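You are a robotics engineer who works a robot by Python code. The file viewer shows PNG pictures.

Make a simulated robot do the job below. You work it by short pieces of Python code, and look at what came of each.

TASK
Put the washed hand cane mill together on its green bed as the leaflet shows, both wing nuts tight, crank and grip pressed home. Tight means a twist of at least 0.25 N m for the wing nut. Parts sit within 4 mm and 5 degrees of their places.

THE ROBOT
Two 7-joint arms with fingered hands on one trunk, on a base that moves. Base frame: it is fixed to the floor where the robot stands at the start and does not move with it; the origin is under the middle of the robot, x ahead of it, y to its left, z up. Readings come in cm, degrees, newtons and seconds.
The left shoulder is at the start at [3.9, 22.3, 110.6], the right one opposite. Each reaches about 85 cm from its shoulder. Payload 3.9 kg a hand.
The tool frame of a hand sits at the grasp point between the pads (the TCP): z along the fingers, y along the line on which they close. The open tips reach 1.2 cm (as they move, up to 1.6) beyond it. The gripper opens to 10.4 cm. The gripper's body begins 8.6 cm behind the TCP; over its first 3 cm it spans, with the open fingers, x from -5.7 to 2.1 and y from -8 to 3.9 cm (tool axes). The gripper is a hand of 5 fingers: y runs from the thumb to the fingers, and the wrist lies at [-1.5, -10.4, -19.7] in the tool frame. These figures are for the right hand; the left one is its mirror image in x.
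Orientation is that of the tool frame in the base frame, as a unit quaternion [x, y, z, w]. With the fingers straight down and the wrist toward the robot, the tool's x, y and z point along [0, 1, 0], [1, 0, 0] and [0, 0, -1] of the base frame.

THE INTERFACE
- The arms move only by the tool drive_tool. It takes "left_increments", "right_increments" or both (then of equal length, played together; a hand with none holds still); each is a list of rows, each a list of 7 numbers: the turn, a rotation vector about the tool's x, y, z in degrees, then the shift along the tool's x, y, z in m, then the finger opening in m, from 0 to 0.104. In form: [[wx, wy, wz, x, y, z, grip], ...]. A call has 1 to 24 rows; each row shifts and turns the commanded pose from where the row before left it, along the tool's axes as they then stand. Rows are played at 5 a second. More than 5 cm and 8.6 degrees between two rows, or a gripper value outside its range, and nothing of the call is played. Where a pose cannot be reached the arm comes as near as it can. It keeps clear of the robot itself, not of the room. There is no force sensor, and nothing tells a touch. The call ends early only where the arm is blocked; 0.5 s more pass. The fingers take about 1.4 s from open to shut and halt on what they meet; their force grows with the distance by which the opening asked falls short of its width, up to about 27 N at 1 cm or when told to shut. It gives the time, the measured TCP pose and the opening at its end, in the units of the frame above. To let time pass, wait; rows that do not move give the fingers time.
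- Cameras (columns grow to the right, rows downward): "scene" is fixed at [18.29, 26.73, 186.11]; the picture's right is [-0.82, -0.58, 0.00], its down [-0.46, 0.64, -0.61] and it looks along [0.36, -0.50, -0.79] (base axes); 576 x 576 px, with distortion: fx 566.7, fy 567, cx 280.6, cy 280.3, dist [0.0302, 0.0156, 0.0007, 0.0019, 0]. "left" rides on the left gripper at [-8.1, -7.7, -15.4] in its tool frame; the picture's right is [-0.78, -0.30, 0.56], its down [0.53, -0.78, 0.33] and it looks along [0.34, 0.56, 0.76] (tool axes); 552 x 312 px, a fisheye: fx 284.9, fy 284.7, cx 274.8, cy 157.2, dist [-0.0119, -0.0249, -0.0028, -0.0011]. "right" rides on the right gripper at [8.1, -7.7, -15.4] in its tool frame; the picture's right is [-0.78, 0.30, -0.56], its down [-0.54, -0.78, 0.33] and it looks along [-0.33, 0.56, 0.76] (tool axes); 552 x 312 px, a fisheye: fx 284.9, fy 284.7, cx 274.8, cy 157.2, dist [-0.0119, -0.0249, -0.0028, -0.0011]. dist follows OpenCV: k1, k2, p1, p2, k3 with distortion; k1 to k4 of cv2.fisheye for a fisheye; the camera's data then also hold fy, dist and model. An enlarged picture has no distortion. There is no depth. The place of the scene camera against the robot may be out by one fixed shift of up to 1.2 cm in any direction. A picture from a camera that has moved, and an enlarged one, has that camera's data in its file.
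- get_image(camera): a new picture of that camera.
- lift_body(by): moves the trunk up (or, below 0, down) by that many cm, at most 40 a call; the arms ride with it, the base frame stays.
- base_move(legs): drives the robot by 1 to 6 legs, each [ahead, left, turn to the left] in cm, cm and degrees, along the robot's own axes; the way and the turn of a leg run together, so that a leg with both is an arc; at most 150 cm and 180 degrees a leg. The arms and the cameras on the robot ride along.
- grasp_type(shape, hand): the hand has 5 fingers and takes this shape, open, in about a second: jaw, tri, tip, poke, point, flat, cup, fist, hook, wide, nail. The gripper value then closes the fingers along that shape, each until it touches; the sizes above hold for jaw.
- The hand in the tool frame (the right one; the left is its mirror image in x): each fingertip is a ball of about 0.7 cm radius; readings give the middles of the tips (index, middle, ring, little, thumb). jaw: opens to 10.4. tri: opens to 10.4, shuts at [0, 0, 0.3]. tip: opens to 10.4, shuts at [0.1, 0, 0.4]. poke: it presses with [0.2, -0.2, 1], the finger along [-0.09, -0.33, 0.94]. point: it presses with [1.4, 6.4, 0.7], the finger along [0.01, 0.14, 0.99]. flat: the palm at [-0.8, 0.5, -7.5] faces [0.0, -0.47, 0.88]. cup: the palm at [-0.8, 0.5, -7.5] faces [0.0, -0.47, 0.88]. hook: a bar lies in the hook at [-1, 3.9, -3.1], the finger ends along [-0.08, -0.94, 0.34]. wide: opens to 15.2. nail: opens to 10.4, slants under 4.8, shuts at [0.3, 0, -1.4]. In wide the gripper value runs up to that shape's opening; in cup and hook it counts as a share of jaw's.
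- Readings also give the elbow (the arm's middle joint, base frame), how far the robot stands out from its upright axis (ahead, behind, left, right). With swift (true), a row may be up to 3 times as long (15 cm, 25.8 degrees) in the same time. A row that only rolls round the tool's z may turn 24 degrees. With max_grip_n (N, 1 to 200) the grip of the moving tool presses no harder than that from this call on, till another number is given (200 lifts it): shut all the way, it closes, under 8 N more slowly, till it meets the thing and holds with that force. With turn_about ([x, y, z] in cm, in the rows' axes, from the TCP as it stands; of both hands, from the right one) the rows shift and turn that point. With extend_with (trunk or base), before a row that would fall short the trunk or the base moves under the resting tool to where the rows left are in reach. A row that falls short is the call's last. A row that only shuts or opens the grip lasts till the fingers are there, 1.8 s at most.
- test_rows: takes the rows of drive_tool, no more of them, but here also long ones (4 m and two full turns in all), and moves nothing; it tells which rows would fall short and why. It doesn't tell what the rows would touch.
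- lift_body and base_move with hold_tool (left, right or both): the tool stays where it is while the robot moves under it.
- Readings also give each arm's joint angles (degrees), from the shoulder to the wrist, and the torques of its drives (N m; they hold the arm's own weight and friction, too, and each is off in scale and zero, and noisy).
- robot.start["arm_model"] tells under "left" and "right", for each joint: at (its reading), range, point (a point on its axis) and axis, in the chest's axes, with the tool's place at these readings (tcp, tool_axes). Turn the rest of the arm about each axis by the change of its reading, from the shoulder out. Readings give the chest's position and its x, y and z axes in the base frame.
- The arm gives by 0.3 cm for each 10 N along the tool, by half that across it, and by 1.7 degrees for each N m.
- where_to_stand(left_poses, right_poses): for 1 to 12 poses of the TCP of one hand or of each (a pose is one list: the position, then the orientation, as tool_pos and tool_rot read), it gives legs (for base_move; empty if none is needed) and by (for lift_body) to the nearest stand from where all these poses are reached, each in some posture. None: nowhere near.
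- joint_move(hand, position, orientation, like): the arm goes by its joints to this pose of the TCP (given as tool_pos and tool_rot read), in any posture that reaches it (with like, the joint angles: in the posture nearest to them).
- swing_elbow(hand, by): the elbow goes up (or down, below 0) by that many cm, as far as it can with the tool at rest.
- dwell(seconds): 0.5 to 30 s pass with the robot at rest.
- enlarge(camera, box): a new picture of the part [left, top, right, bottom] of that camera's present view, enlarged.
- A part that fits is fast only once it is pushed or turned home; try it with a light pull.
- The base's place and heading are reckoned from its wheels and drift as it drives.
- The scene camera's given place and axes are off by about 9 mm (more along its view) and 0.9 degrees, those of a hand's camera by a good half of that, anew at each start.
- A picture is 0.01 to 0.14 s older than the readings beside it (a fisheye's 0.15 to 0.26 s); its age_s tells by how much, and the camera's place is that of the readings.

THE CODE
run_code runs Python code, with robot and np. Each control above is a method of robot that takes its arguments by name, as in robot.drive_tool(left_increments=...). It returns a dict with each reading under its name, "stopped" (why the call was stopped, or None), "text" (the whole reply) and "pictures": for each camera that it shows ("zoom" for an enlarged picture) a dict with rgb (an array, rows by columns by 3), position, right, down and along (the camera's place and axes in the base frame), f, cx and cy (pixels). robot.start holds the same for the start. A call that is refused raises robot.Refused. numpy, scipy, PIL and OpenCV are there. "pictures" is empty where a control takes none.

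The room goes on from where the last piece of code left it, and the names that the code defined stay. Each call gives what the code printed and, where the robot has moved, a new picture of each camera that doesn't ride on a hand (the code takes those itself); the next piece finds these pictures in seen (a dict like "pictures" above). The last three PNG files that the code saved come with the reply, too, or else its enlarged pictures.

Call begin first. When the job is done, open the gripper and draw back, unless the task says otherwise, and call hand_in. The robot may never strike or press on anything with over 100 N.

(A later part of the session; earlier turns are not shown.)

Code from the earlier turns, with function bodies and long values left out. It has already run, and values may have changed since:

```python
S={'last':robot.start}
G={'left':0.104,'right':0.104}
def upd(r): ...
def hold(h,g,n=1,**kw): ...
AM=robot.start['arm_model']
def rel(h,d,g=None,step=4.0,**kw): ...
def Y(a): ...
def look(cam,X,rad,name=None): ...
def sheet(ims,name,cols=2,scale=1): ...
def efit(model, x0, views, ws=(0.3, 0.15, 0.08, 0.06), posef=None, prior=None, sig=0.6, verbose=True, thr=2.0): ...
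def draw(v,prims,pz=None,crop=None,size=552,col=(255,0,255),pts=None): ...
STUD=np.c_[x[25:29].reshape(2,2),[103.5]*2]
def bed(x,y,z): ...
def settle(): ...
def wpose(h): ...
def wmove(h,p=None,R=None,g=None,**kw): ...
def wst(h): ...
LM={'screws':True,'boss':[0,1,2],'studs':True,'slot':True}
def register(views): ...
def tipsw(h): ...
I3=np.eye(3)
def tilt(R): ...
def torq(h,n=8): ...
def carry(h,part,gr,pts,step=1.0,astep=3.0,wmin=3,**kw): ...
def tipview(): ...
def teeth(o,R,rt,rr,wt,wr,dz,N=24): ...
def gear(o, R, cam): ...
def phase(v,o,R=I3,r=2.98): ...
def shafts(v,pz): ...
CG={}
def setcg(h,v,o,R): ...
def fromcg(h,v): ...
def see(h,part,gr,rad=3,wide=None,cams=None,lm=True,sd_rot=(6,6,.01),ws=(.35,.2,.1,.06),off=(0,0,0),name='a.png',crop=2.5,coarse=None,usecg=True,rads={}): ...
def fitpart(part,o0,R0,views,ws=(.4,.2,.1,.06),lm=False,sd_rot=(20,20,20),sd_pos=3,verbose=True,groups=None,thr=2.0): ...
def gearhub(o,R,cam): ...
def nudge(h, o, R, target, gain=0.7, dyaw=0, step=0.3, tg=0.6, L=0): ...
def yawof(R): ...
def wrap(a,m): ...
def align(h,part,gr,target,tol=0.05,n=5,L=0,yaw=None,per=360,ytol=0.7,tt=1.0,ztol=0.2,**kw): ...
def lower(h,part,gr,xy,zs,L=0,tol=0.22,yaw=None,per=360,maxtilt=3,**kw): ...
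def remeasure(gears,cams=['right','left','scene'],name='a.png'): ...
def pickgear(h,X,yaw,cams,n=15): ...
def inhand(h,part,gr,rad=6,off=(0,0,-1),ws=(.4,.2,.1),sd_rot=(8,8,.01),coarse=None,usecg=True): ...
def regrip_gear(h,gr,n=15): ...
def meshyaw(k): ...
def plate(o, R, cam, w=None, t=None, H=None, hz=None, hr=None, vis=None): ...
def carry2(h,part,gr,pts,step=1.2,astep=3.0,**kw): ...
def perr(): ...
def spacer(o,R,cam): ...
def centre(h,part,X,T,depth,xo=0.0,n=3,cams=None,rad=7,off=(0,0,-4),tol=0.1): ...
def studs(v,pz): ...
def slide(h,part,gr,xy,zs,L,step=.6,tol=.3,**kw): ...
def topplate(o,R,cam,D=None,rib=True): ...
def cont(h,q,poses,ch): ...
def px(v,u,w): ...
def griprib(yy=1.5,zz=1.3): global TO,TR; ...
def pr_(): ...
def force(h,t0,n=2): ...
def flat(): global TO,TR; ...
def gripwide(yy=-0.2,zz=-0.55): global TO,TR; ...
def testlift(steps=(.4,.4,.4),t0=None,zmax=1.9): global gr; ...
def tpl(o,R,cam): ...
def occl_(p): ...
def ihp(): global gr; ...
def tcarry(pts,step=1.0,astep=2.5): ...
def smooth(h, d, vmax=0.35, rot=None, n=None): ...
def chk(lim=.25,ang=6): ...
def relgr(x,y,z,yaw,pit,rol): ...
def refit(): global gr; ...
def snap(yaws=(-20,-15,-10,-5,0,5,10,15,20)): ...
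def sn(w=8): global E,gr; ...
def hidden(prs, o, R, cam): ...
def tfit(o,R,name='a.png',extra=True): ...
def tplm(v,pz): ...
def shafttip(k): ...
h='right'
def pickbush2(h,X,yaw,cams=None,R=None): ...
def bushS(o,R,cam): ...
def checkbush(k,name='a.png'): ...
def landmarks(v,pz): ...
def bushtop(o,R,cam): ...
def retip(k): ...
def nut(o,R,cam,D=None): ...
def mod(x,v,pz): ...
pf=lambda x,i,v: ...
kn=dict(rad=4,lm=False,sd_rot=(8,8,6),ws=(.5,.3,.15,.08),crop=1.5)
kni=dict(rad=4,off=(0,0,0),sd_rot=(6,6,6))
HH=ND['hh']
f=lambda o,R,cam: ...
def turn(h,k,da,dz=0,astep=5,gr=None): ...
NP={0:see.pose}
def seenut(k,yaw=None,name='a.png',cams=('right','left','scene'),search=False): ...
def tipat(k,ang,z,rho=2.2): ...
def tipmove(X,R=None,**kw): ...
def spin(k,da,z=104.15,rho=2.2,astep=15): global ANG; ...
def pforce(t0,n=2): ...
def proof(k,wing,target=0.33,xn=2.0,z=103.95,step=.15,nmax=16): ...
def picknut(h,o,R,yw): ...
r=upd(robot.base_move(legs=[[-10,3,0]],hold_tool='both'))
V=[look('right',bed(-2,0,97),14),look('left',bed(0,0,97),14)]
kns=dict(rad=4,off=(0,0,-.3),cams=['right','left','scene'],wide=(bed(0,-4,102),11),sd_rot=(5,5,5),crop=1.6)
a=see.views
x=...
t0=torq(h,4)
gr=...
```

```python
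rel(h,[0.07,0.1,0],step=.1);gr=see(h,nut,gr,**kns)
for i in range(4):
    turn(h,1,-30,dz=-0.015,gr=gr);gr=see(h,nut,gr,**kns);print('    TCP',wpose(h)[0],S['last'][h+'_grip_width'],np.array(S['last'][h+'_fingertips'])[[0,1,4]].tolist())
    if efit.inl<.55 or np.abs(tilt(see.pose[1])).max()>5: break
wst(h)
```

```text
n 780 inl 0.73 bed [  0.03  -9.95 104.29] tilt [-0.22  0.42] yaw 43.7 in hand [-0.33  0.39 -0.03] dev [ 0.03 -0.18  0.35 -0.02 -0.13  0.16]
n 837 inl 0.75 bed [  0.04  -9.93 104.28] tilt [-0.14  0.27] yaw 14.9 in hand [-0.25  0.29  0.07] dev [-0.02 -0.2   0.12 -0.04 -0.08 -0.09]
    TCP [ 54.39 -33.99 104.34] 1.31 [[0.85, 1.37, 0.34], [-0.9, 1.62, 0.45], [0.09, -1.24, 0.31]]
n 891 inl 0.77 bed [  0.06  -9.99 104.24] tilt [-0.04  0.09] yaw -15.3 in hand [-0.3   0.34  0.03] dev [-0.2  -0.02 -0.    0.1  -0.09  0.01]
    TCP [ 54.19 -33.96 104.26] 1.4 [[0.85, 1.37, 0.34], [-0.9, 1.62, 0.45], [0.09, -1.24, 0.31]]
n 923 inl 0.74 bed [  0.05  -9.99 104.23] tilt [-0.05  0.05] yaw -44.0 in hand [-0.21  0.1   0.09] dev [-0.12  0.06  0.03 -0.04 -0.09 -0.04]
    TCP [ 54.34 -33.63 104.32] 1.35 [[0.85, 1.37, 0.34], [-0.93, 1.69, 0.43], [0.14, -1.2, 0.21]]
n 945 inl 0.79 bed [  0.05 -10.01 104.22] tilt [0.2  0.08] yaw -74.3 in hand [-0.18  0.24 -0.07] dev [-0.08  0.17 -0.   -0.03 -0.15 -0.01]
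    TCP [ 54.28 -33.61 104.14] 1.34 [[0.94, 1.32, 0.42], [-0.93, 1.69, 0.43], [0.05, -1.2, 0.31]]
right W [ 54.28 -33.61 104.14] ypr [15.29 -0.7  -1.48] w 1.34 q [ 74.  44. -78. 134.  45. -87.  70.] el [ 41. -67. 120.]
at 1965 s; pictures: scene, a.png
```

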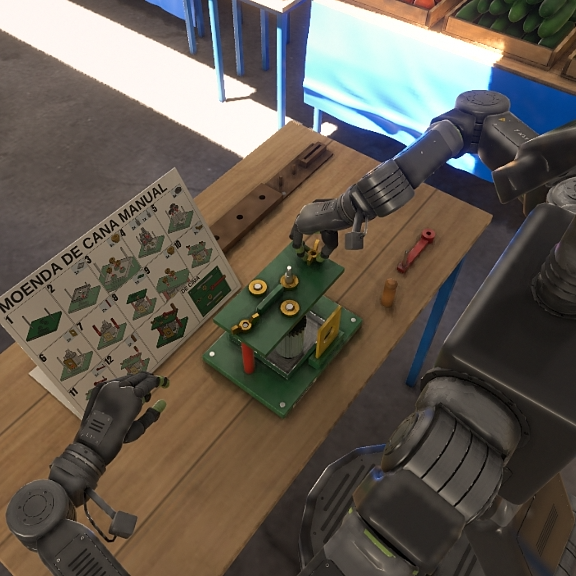

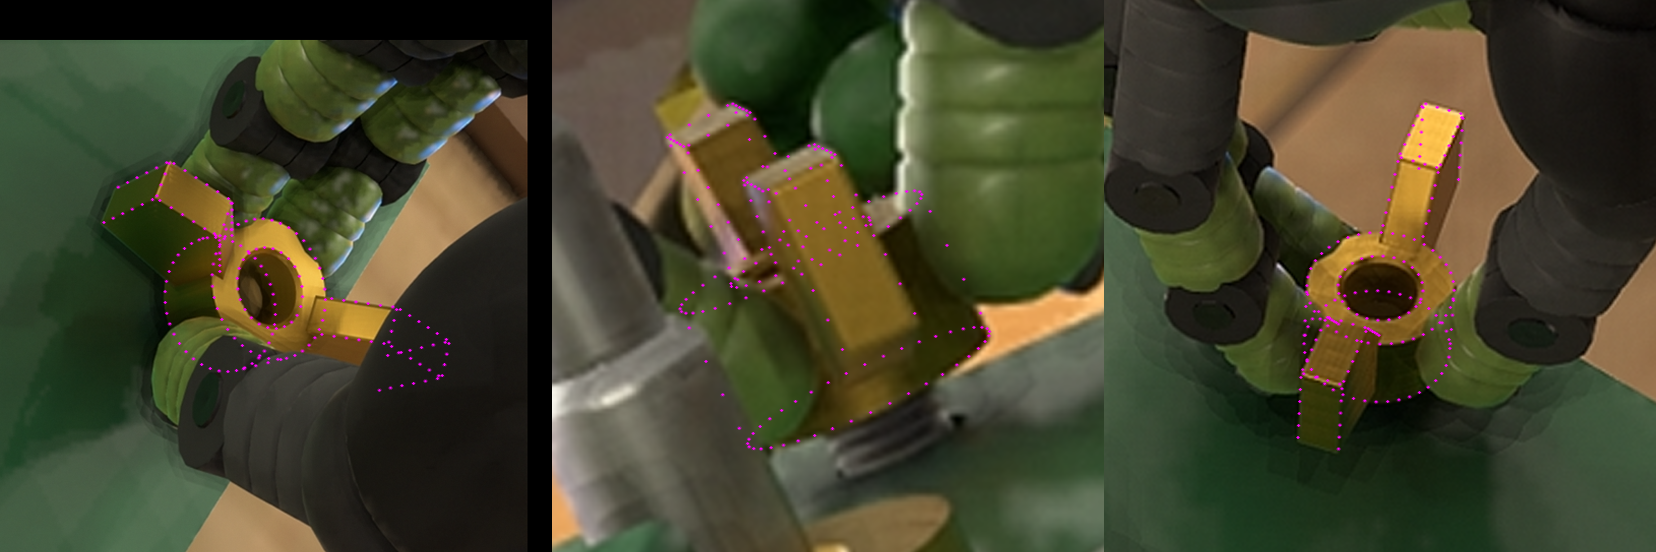

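```python
NP[1]=see.pose;Y1START=43.9
hold(h,0.032,4);rel(h,[0,0,4.5],step=1.0);wmove(h,[55,-36,111],Y(60));CG.pop(h,None)
r=upd(robot.grasp_type(shape='poke',hand=h));G[h]=0.0;hold(h,0.0,3,max_grip_n=200)
yw=seenut(1,-74.3)
ANG=yw+75
tipmove(tipat(1,ANG,108,1.9),step=2);tipmove(tipat(1,ANG,104.15,1.9),step=.7);settle();wst(h)
def lag(k):
    t=tipsw(h)[0]-NP[k][0];return wrap(np.degrees(np.arctan2(t[1],t[0]))-ANG,360)
for i in range(7):
    spin(1,-180,z=104.1,rho=1.7,astep=12);y0=yw;yw=seenut(1,ANG-30+lag(1));print('turned %.0f total %.0f lag %.0f'%(y0-yw,Y1START-yw,lag(1)))
    if lag(1)>30 or NP[1][0][2]-HH-102.37<0.1: break
```

```text
nut 1 inl 0.83 bed [  0.05  -9.96 104.23] yaw -74.3 gap 0.58
right W [ 56.66 -33.78 104.43] ypr [ 59.9  -15.17   0.27] w 0.0 q [ 64.  60. -70. 123.  77. -42.   1.] el [ 34. -73. 118.]
tip ang 189 (cmd 181) rho 2.01 z -0.15 [0.29, -0.21, 0.21]
nut 1 inl 0.75 bed [  0.05 -10.01 104.16] yaw -209.8 gap 0.51
turned 136 total 254 lag -1
tip ang 15 (cmd 1) rho 2.07 z -0.20 [0.24, 0.44, 0.45]
nut 1 inl 0.79 bed [  0.05  -9.98 104.11] yaw -374.8 gap 0.46
turned 165 total 419 lag 11
tip ang 185 (cmd 181) rho 1.67 z -0.11 [0.21, 0.14, 0.41]
nut 1 inl 0.77 bed [  0.05 -10.   104.01] yaw -573.0 gap 0.36
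turned 198 total 617 lag 4
tip ang 15 (cmd 1) rho 1.84 z 0.09 [0.13, 0.31, 0.35]
nut 1 inl 0.75 bed [  0.05  -9.94 103.96] yaw -714.8 gap 0.31
turned 142 total 759 lag 12
tip ang 187 (cmd 181) rho 1.73 z 0.17 [0.22, 0.1, 0.24]
nut 1 inl 0.75 bed [  0.05  -9.99 103.86] yaw -936.1 gap 0.21
turned 221 total 980 lag -5
tip ang 13 (cmd 1) rho 2.25 z 0.27 [0.09, 0.48, 0.38]
nut 1 inl 0.78 bed [  0.05  -9.98 103.81] yaw -1089.9 gap 0.16
turned 154 total 1134 lag 12
tip ang 182 (cmd 181) rho 1.65 z 0.10 [0.15, 0.24, 0.41]
nut 1 inl 0.76 bed [  0.05  -9.98 103.71] yaw -1297.1 gap 0.06
turned 207 total 1341 lag -6
at 2006 s; pictures: scene, a.png
```

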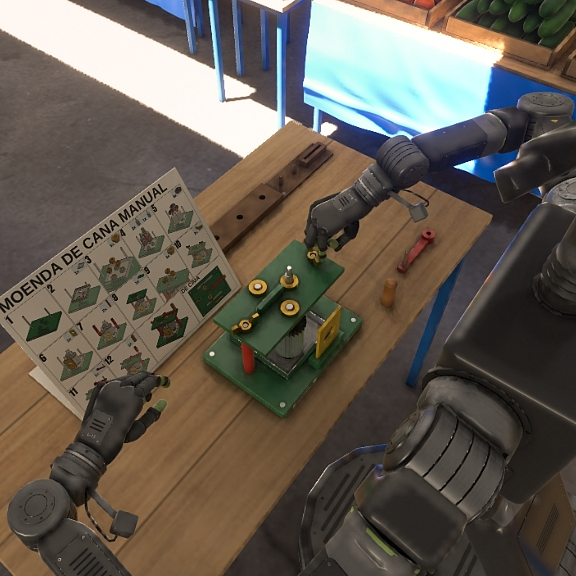

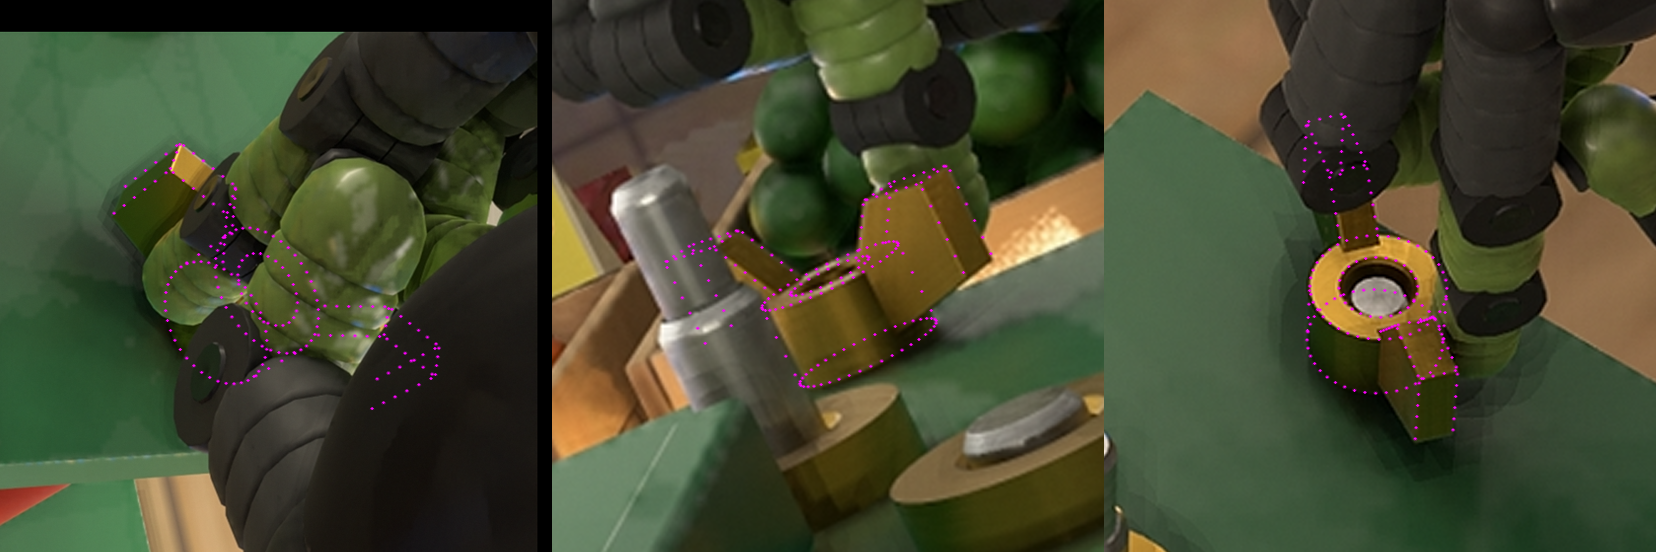

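```python
t0=torq(h,4)
for i in range(12):
    spin(1,-25,z=104.0,rho=1.8,astep=9);F=pforce(t0,2);tp=tipsw(h)[0]-NP[1][0];tq=-(tp[0]*F[1]-tp[1]*F[0])/100
    y0=yw;yw=seenut(1,yw-15);print('   turned %.0f total %.0f lag %.0f F'%(y0-yw,Y1START-yw,lag(1)),F.round(1),'twist %.2f'%tq)
    if tq>0.1 or np.linalg.norm(F)>8 or lag(1)>35: break
```

```text
tip ang 158 (cmd 156) rho 1.87 z 0.37 [0.19, 0.01, 0.28]
nut 1 inl 0.75 bed [  0.05 -10.   103.69] yaw -1322.5 gap 0.04
   turned 25 total 1366 lag -6 F [ 1.3  1.3 -0.1] twist 0.03
tip ang 125 (cmd 131) rho 2.13 z 0.29 [0.26, 0.24, 0.36]
nut 1 inl 0.74 bed [  0.05  -9.98 103.69] yaw -1348.5 gap 0.04
   turned 26 total 1392 lag -9 F [ 1.3 -0.1 -0.2] twist 0.02
tip ang 104 (cmd 106) rho 1.84 z 0.30 [0.15, 0.15, 0.37]
nut 1 inl 0.74 bed [  0.06 -10.   103.68] yaw -1364.5 gap 0.03
   turned 16 total 1408 lag -5 F [ 2.  -1.1 -0.9] twist 0.03
tip ang 79 (cmd 81) rho 1.98 z 0.32 [0.16, 0.27, 0.39]
nut 1 inl 0.75 bed [  0.06 -10.   103.67] yaw -1382.8 gap 0.02
   turned 18 total 1427 lag -2 F [ 2.2 -1.6  0.6] twist 0.05
tip ang 58 (cmd 56) rho 2.17 z 0.10 [0.26, 0.23, 0.5]
nut 1 inl 0.78 bed [  0.05  -9.99 103.68] yaw -1404.1 gap 0.03
   turned 21 total 1448 lag 0 F [ 1.3 -2.2  0.6] twist 0.05
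tip ang 39 (cmd 31) rho 2.15 z 0.41 [0.14, 0.42, 0.46]
nut 1 inl 0.78 bed [  0.05  -9.99 103.68] yaw -1423.2 gap 0.03
   turned 19 total 1467 lag 7 F [ 2.5 -3.8  0.6] twist 0.09
tip ang 24 (cmd 6) rho 2.06 z 0.32 [0.25, 0.49, 0.44]
nut 1 inl 0.78 bed [  0.06  -9.99 103.68] yaw -1442.1 gap 0.03
   turned 19 total 1486 lag 13 F [ 3.1 -7.2 -0.7] twist 0.17
at 2027 s; pictures: scene, a.png
```

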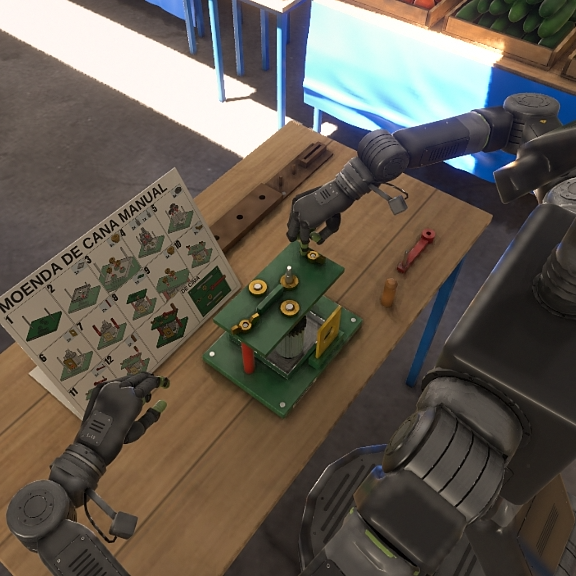

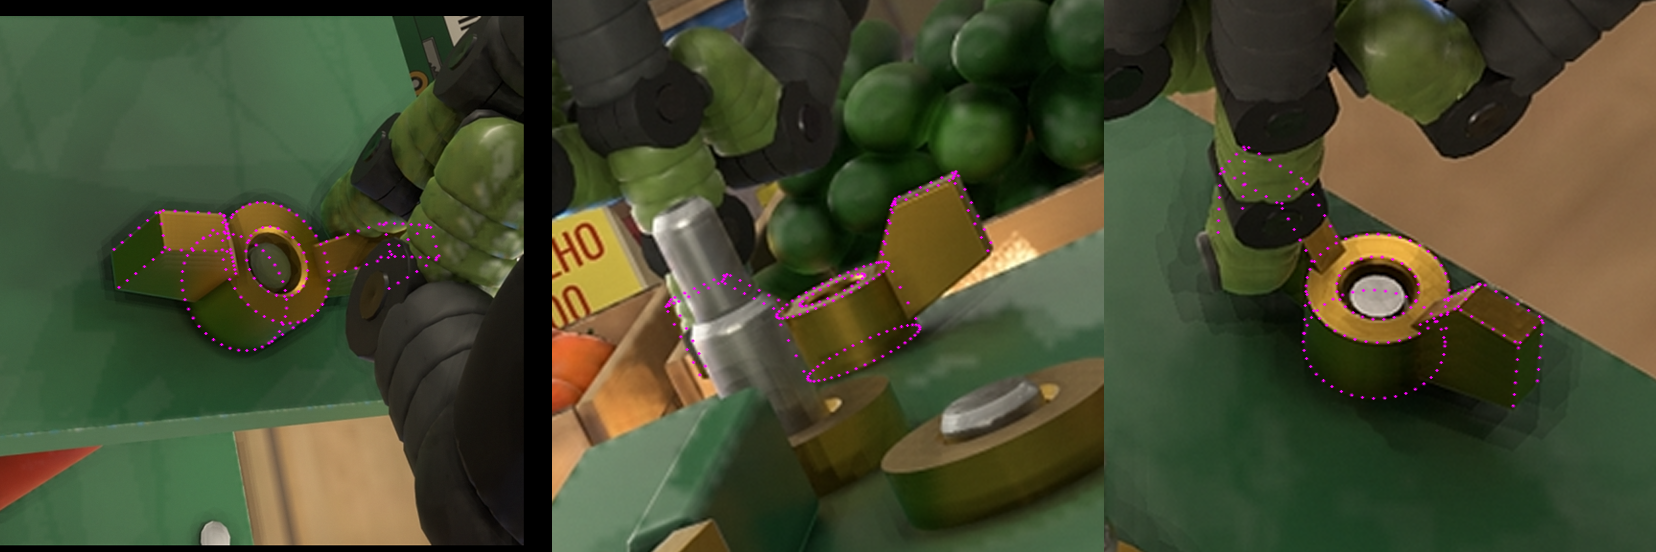

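```python
import inspect
print(ANG,yw,h,wpose(h))
print(pforce(t0,3))
```

```text
-1434.3290927625121 -1442.1091484165565 right (array([ 56.42, -33.48, 104.28]), array([[-0.87,  0.48,  0.12],
       [ 0.5 ,  0.84,  0.23],
       [ 0.  ,  0.26, -0.97]]))
[ 2.5  -7.62 -0.51]
at 2028 s; pictures: scene
```

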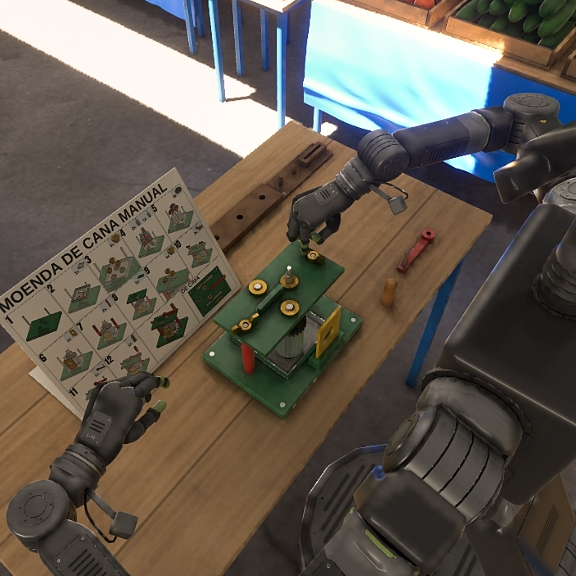

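```python
def tw(k):
    F=pforce(t0,3);tp=tipsw(h)[0]-NP[k][0]
    tq=-(tp[0]*F[1]-tp[1]*F[0])/100
    print('   F',F.round(1),'tp',tp.round(2),'twist %.2f'%tq);return tq,F,tp
tw(1)
for i in range(4):
    spin(1,-10,z=104.0,rho=1.9,astep=10)
    tq,F,tp=tw(1)
    if tq>0.38 or np.linalg.norm(F)>26 or np.hypot(*tp[:2])>2.9: break
```

```text
F [ 2.5 -7.6 -0.8] tp [1.9  0.63 0.38] twist 0.16
tip ang 11 (cmd 356) rho 2.11 z 0.19 [0.22, 0.42, 0.38]
   F [ 3.2 -9.8 -1.8] tp [2.1  0.38 0.18] twist 0.22
tip ang 2 (cmd 346) rho 2.02 z 0.28 [0.22, 0.46, 0.42]
   F [  2.1 -13.   -0.3] tp [1.94 0.03 0.24] twist 0.25
tip ang 350 (cmd 336) rho 2.07 z 0.46 [0.09, 0.51, 0.33]
   F [ -0.8 -15.2  -0.2] tp [ 1.95 -0.38  0.4 ] twist 0.30
tip ang 346 (cmd 326) rho 1.94 z 0.44 [0.23, 0.49, 0.41]
   F [ -3.4 -13.9   0.3] tp [ 2.11 -0.65  0.43] twist 0.31
at 2038 s; pictures: scene
```

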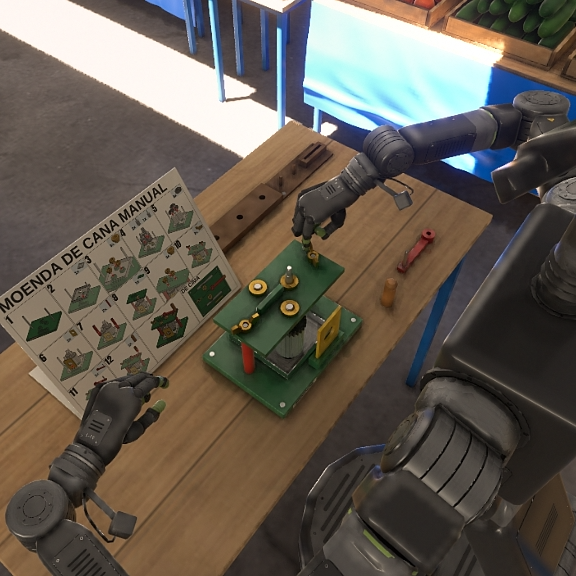

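```python
for i in range(4):
    spin(1,-10,z=104.0,rho=1.9,astep=10)
    tq,F,tp=tw(1)
    if tq>0.42 or np.linalg.norm(F)>26 or np.hypot(*tp[:2])>2.9: break
```

```text
tip ang 338 (cmd 316) rho 2.08 z 0.43 [0.1, 0.66, 0.5]
   F [-10.4 -16.5  -1. ] tp [ 1.89 -1.02  0.56] twist 0.42
tip ang 326 (cmd 306) rho 1.99 z 0.51 [0.24, 0.39, 0.32]
   F [-20.7 -16.   -1.8] tp [ 1.6  -1.15  0.51] twist 0.50
at 2043 s; pictures: scene
```

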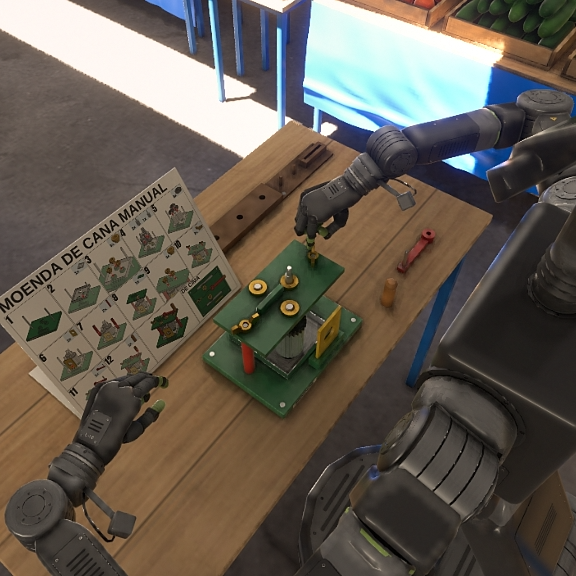

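```python
spin(1,+30,z=104.0,rho=2.0,astep=8);tw(1)
spin(1,+30,z=104.05,rho=2.3,astep=8);tw(1)
rel(h,[0,0,6],step=1.5)
y1=seenut(1,-60,search=True);print(y1)
```

```text
tip ang 327 (cmd 336) rho 1.99 z 0.34 [0.23, 0.03, 0.26]
   F [-17.9 -10.2  -3.9] tp [ 1.66 -1.18  0.29] twist 0.38
tip ang 333 (cmd 6) rho 1.66 z 0.28 [0.35, -0.75, 0.01]
   F [-4.4 -0.6 -0.6] tp [ 1.59 -0.41  0.1 ] twist 0.03
nut 1 inl 0.79 bed [  0.05  -9.97 103.68] yaw -56.3 gap 0.03
-56.33982676675114
at 2050 s; pictures: scene, a.png
```

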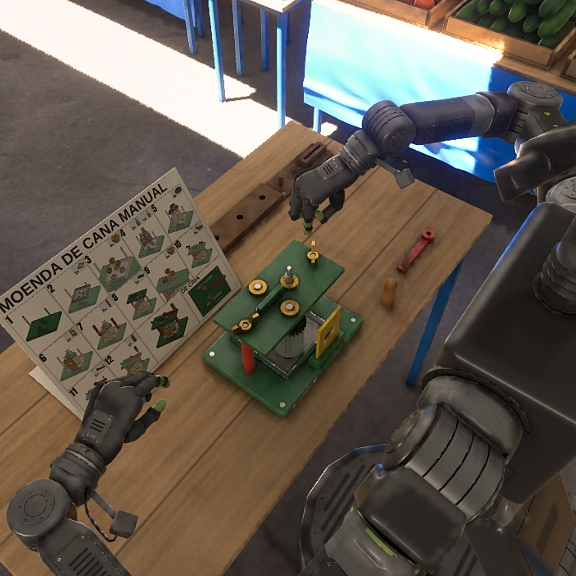

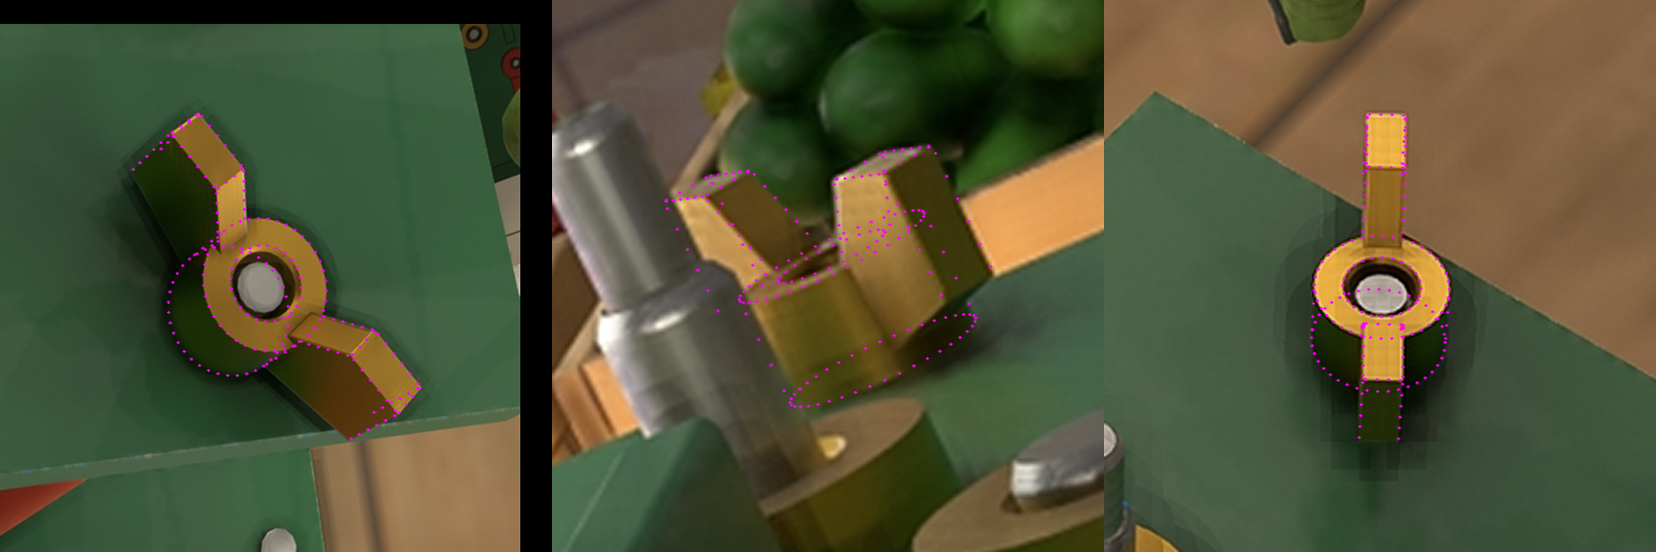

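```python
print(proof(1,-56.3,0.34,xn=2.1))
y1b=seenut(1,-56.3);print(y1b)
```

```text
0 F [-0.6 -0.9  0.4] tip xn 2.03 yn 1.02 twist 0.02 [0.21, 0.07, 0.23]
1 F [-2.1 -1.8  0.8] tip xn 2.09 yn 0.97 twist 0.06 [0.14, 0.2, 0.41]
2 F [-5.1 -3.2  0.7] tip xn 1.99 yn 0.93 twist 0.12 [0.2, 0.18, 0.26]
3 F [-6.1 -3.4 -0.9] tip xn 2.04 yn 0.81 twist 0.14 [0.22, 0.18, 0.36]
4 F [-13.3  -6.4   0. ] tip xn 2.16 yn 0.74 twist 0.30 [0.14, 0.08, 0.27]
5 F [-11.6  -7.9  -0.5] tip xn 1.95 yn 0.70 twist 0.27 [0.26, 0.04, 0.19]
6 F [-12.6 -10.2  -0.5] tip xn 2.15 yn 0.79 twist 0.36 [0.15, 0.27, 0.39]
0.3581901572810493
nut 1 inl 0.81 bed [  0.05  -9.97 103.68] yaw -56.6 gap 0.03
-56.647251601655114
at 2071 s; pictures: scene, a.png
```

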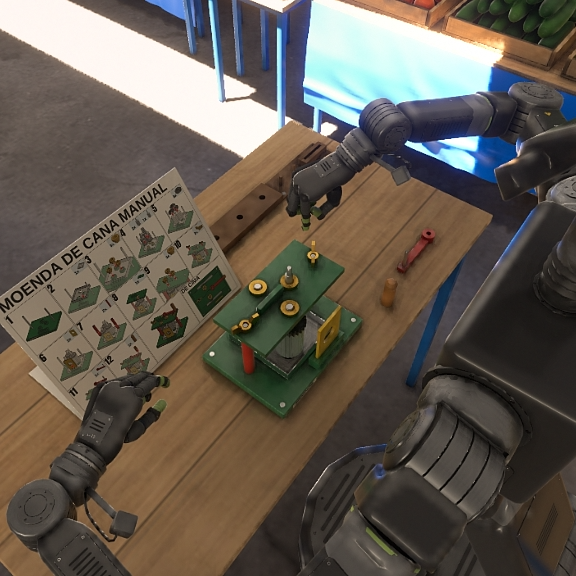

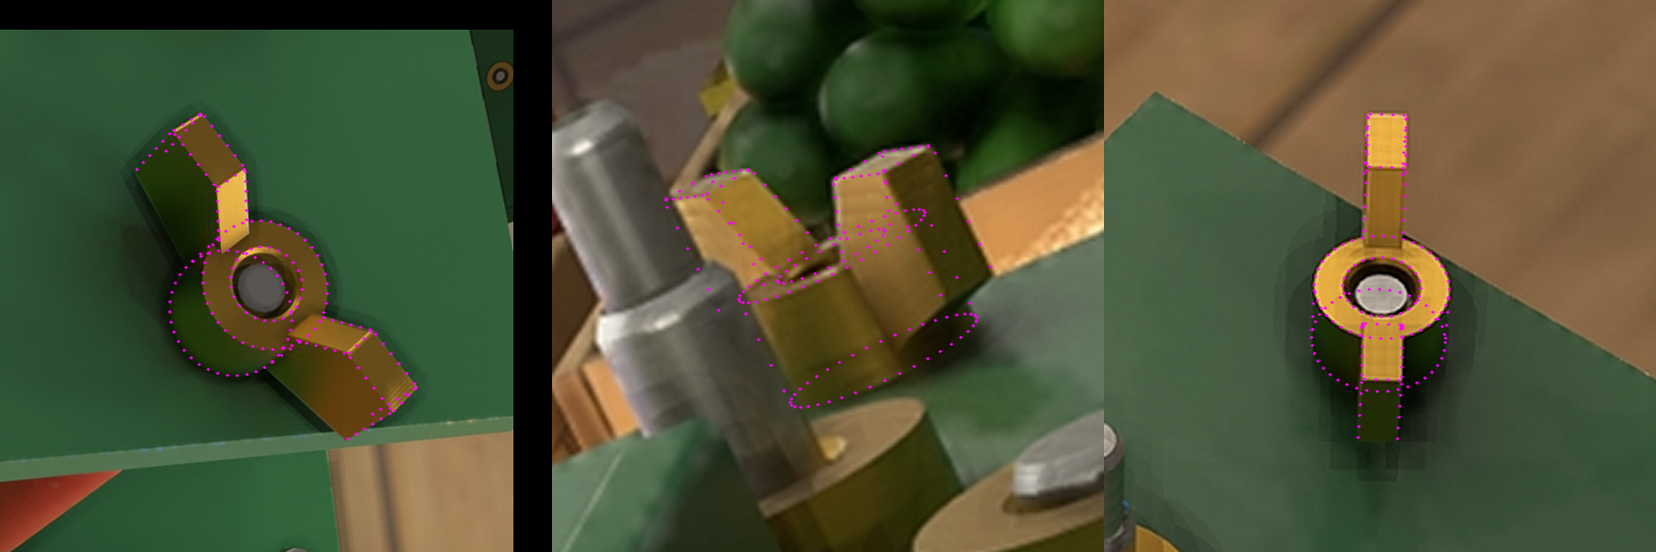

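```python
rel(h,[0,0,3],step=2)
tipmove(np.r_[NP[0][0][:2]+[-.5,2.3],112],step=3)
y0=seenut(0,71.7,cams=('right','scene'))
print(proof(0,y0,0.34,xn=2.2))
y0b=seenut(0,y0,cams=('right','scene'));print(y0,y0b)
```

```text
nut 0 inl 0.90 bed [  0.    10.07 103.67] yaw 71.7 gap 0.02
0 F [-0.7 -0.9  0.7] tip xn 2.07 yn 1.12 twist -0.02 [0.21, -0.12, 0.34]
1 F [ 1.1 -0.3  0.5] tip xn 2.29 yn 0.86 twist 0.03 [0.27, -0.02, 0.28]
2 F [ 4.9 -2.2 -0.1] tip xn 2.37 yn 0.72 twist 0.12 [0.19, 0.14, 0.35]
3 F [ 7.3 -3.  -0.6] tip xn 2.30 yn 0.62 twist 0.18 [0.25, 0.01, 0.3]
4 F [ 5.4 -4.3 -0.1] tip xn 1.51 yn 0.73 twist 0.08 [0.33, -0.65, 0.02]
5 F [ 7.4 -3.4 -1.4] tip xn 1.56 yn 0.80 twist 0.12 [0.44, -0.77, -0.08]
6 F [ 9.5 -1.5 -1.6] tip xn 1.54 yn 0.87 twist 0.16 [0.45, -0.94, -0.05]
7 F [12.5 -0.4 -0.9] tip xn 1.46 yn 0.75 twist 0.20 [0.35, -0.94, -0.16]
8 F [15.4  2.  -0.9] tip xn 1.52 yn 0.67 twist 0.26 [0.39, -1.04, -0.27]
9 F [17.4  2.3 -0.9] tip xn 1.50 yn 0.83 twist 0.30 [0.53, -1.05, -0.35]
10 F [19.3  4.1 -1.1] tip xn 1.52 yn 0.77 twist 0.33 [0.48, -1.18, -0.38]
11 F [22.7  3.6 -1.7] tip xn 1.59 yn 0.78 twist 0.41 [0.54, -1.26, -0.51]
0.4059600372589789
nut 0 inl 0.87 bed [ -0.01  10.07 103.67] yaw 71.6 gap 0.02
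71.730669105211 71.58808198759657
at 2102 s; pictures: scene, a.png
```

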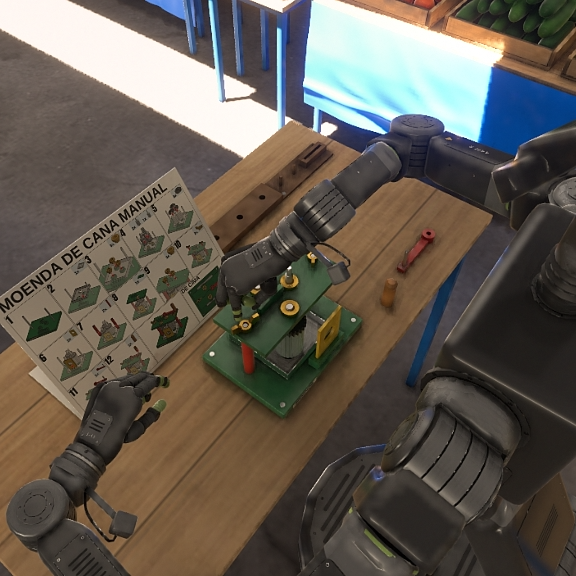

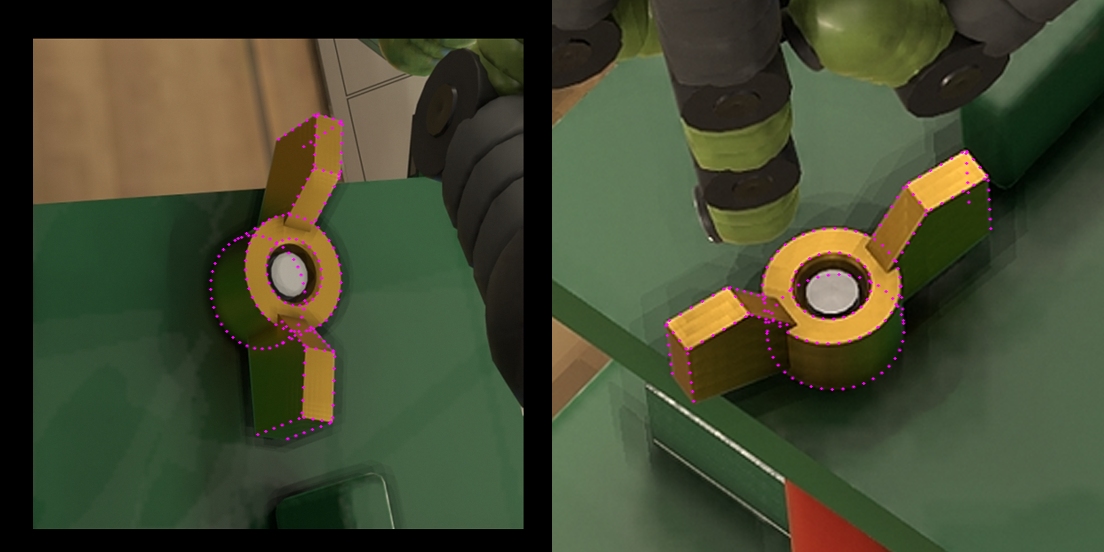

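```python
tipmove(np.r_[52,-20,120],step=3)
settle()
v1=look('right',np.array([74,3,93.]),9);v2=look('left',np.array([74,3,93.]),9);v3=look('right',np.array([74,-22,95.]),8)
sheet([draw(v,[]) for v in (v1,v2,v3)],'a.png',3)
```

```text
at 2104 s; pictures: scene, a.png
```

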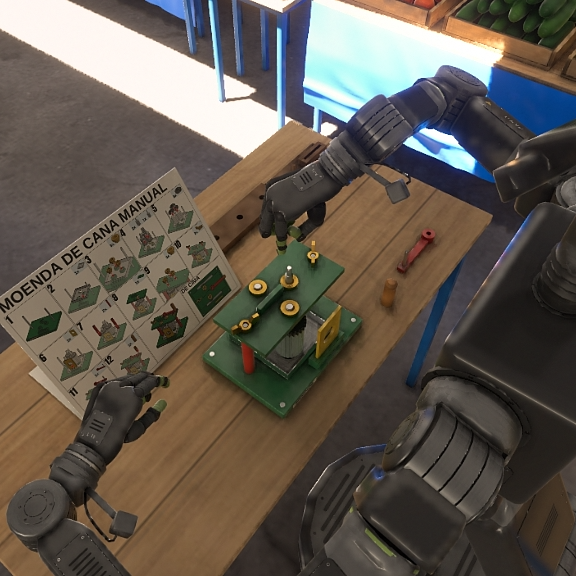

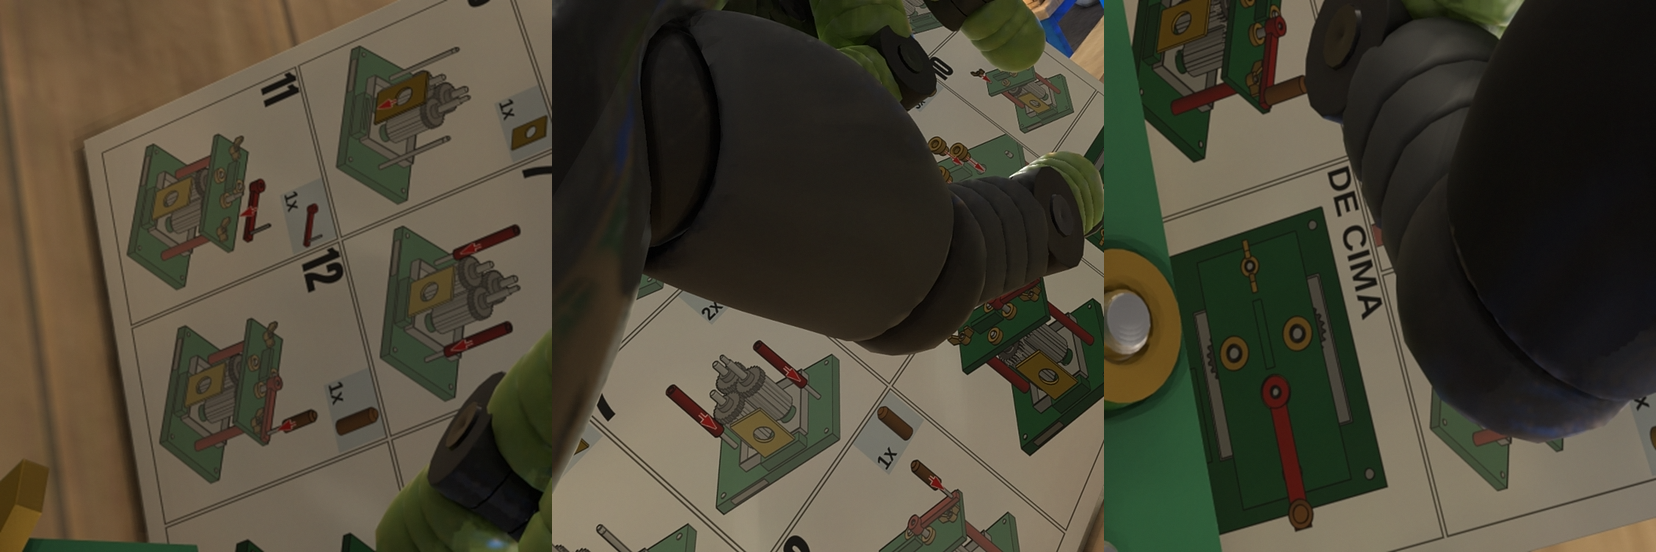

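```python
tipmove(np.r_[50,-50,114],step=3)
upd(robot.grasp_type(shape='tri',hand='right'));G['right']=0.104
hold(h,0.05,3)
wmove(h,[49,-54,103],Y(70),step=3)
settle()
va=[look('right',np.array([43.5,-61,88.]),8),look('scene',np.array([43.5,-61,88.]),8),look('right',np.array([42.1,-45.4,89.]),5)]
sheet([draw(v,[]) for v in va],'a.png',3)
```

```text
at 2113 s; pictures: scene, a.png
```

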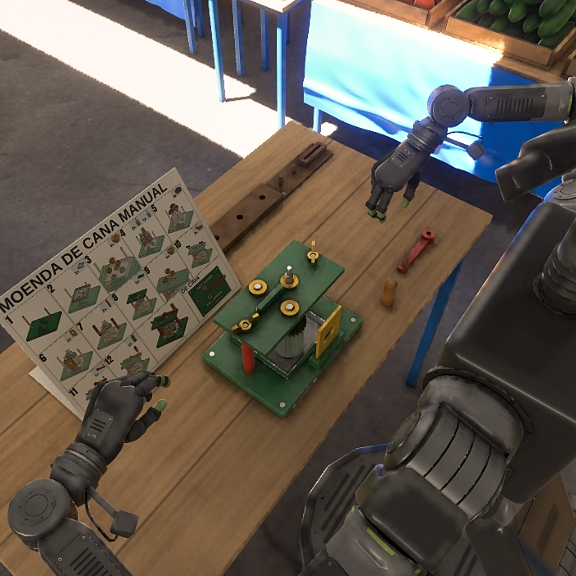

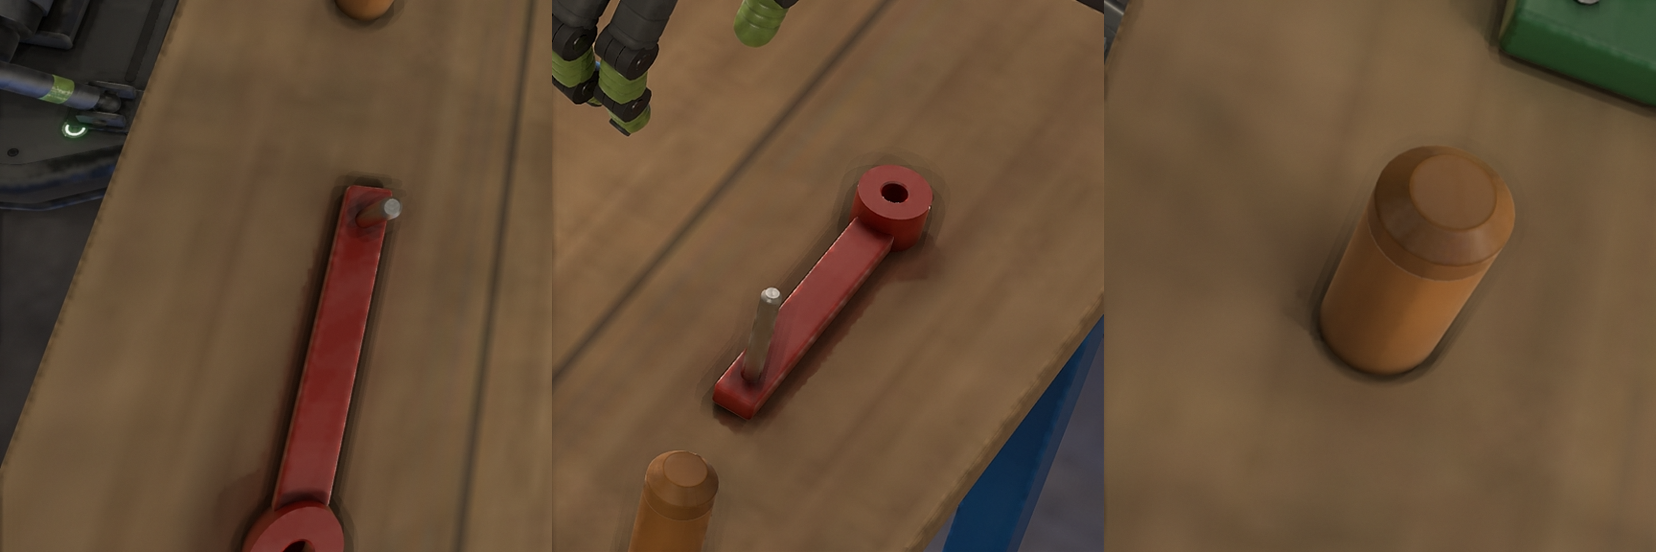

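```python
VC=[va[1],look('scene',np.array([43.4,-66,87.]),3.5),look('scene',np.array([43.8,-55.5,89.]),3.5)]
VG=[va[2],look('scene',np.array([42.1,-45.4,89.]),4)]
wmove(h,[50,-63,98],Y(60),step=3);settle()
VC+=[look('right',np.array([43.4,-66,87.]),3.5),look('right',np.array([43.8,-55.5,89.]),4),look('right',np.array([43.5,-61,88.]),8)]
VG+=[look('right',np.array([42.1,-45.4,89.]),4.5)]
wmove(h,[44,-58,99],Y(130),step=3);settle()
VC+=[look('right',np.array([43.4,-66,87.]),3.5),look('right',np.array([43.8,-55.5,89.]),4),look('right',np.array([43.5,-61,88.]),8)]
VG+=[look('right',np.array([42.1,-45.4,89.]),4.5)]
sheet([draw(v,[]) for v in VC[3:]],'a.png',3)
sheet([draw(v,[]) for v in VG[1:]],'b.png',3)
print(S['last']['right_joint angles'],AM['right']['range'])
```

```text
[53.0, 77.5, -62.7, 107.8, 116.0, -91.7, -102.2] [[-66.0, 170.0], [-23.0, 147.0], [-147.0, 147.0], [2.0, 144.0], [-164.0, 164.0], [-115.0, 115.0], [-172.0, 172.0]]
at 2118 s; pictures: scene, a.png, b.png
```

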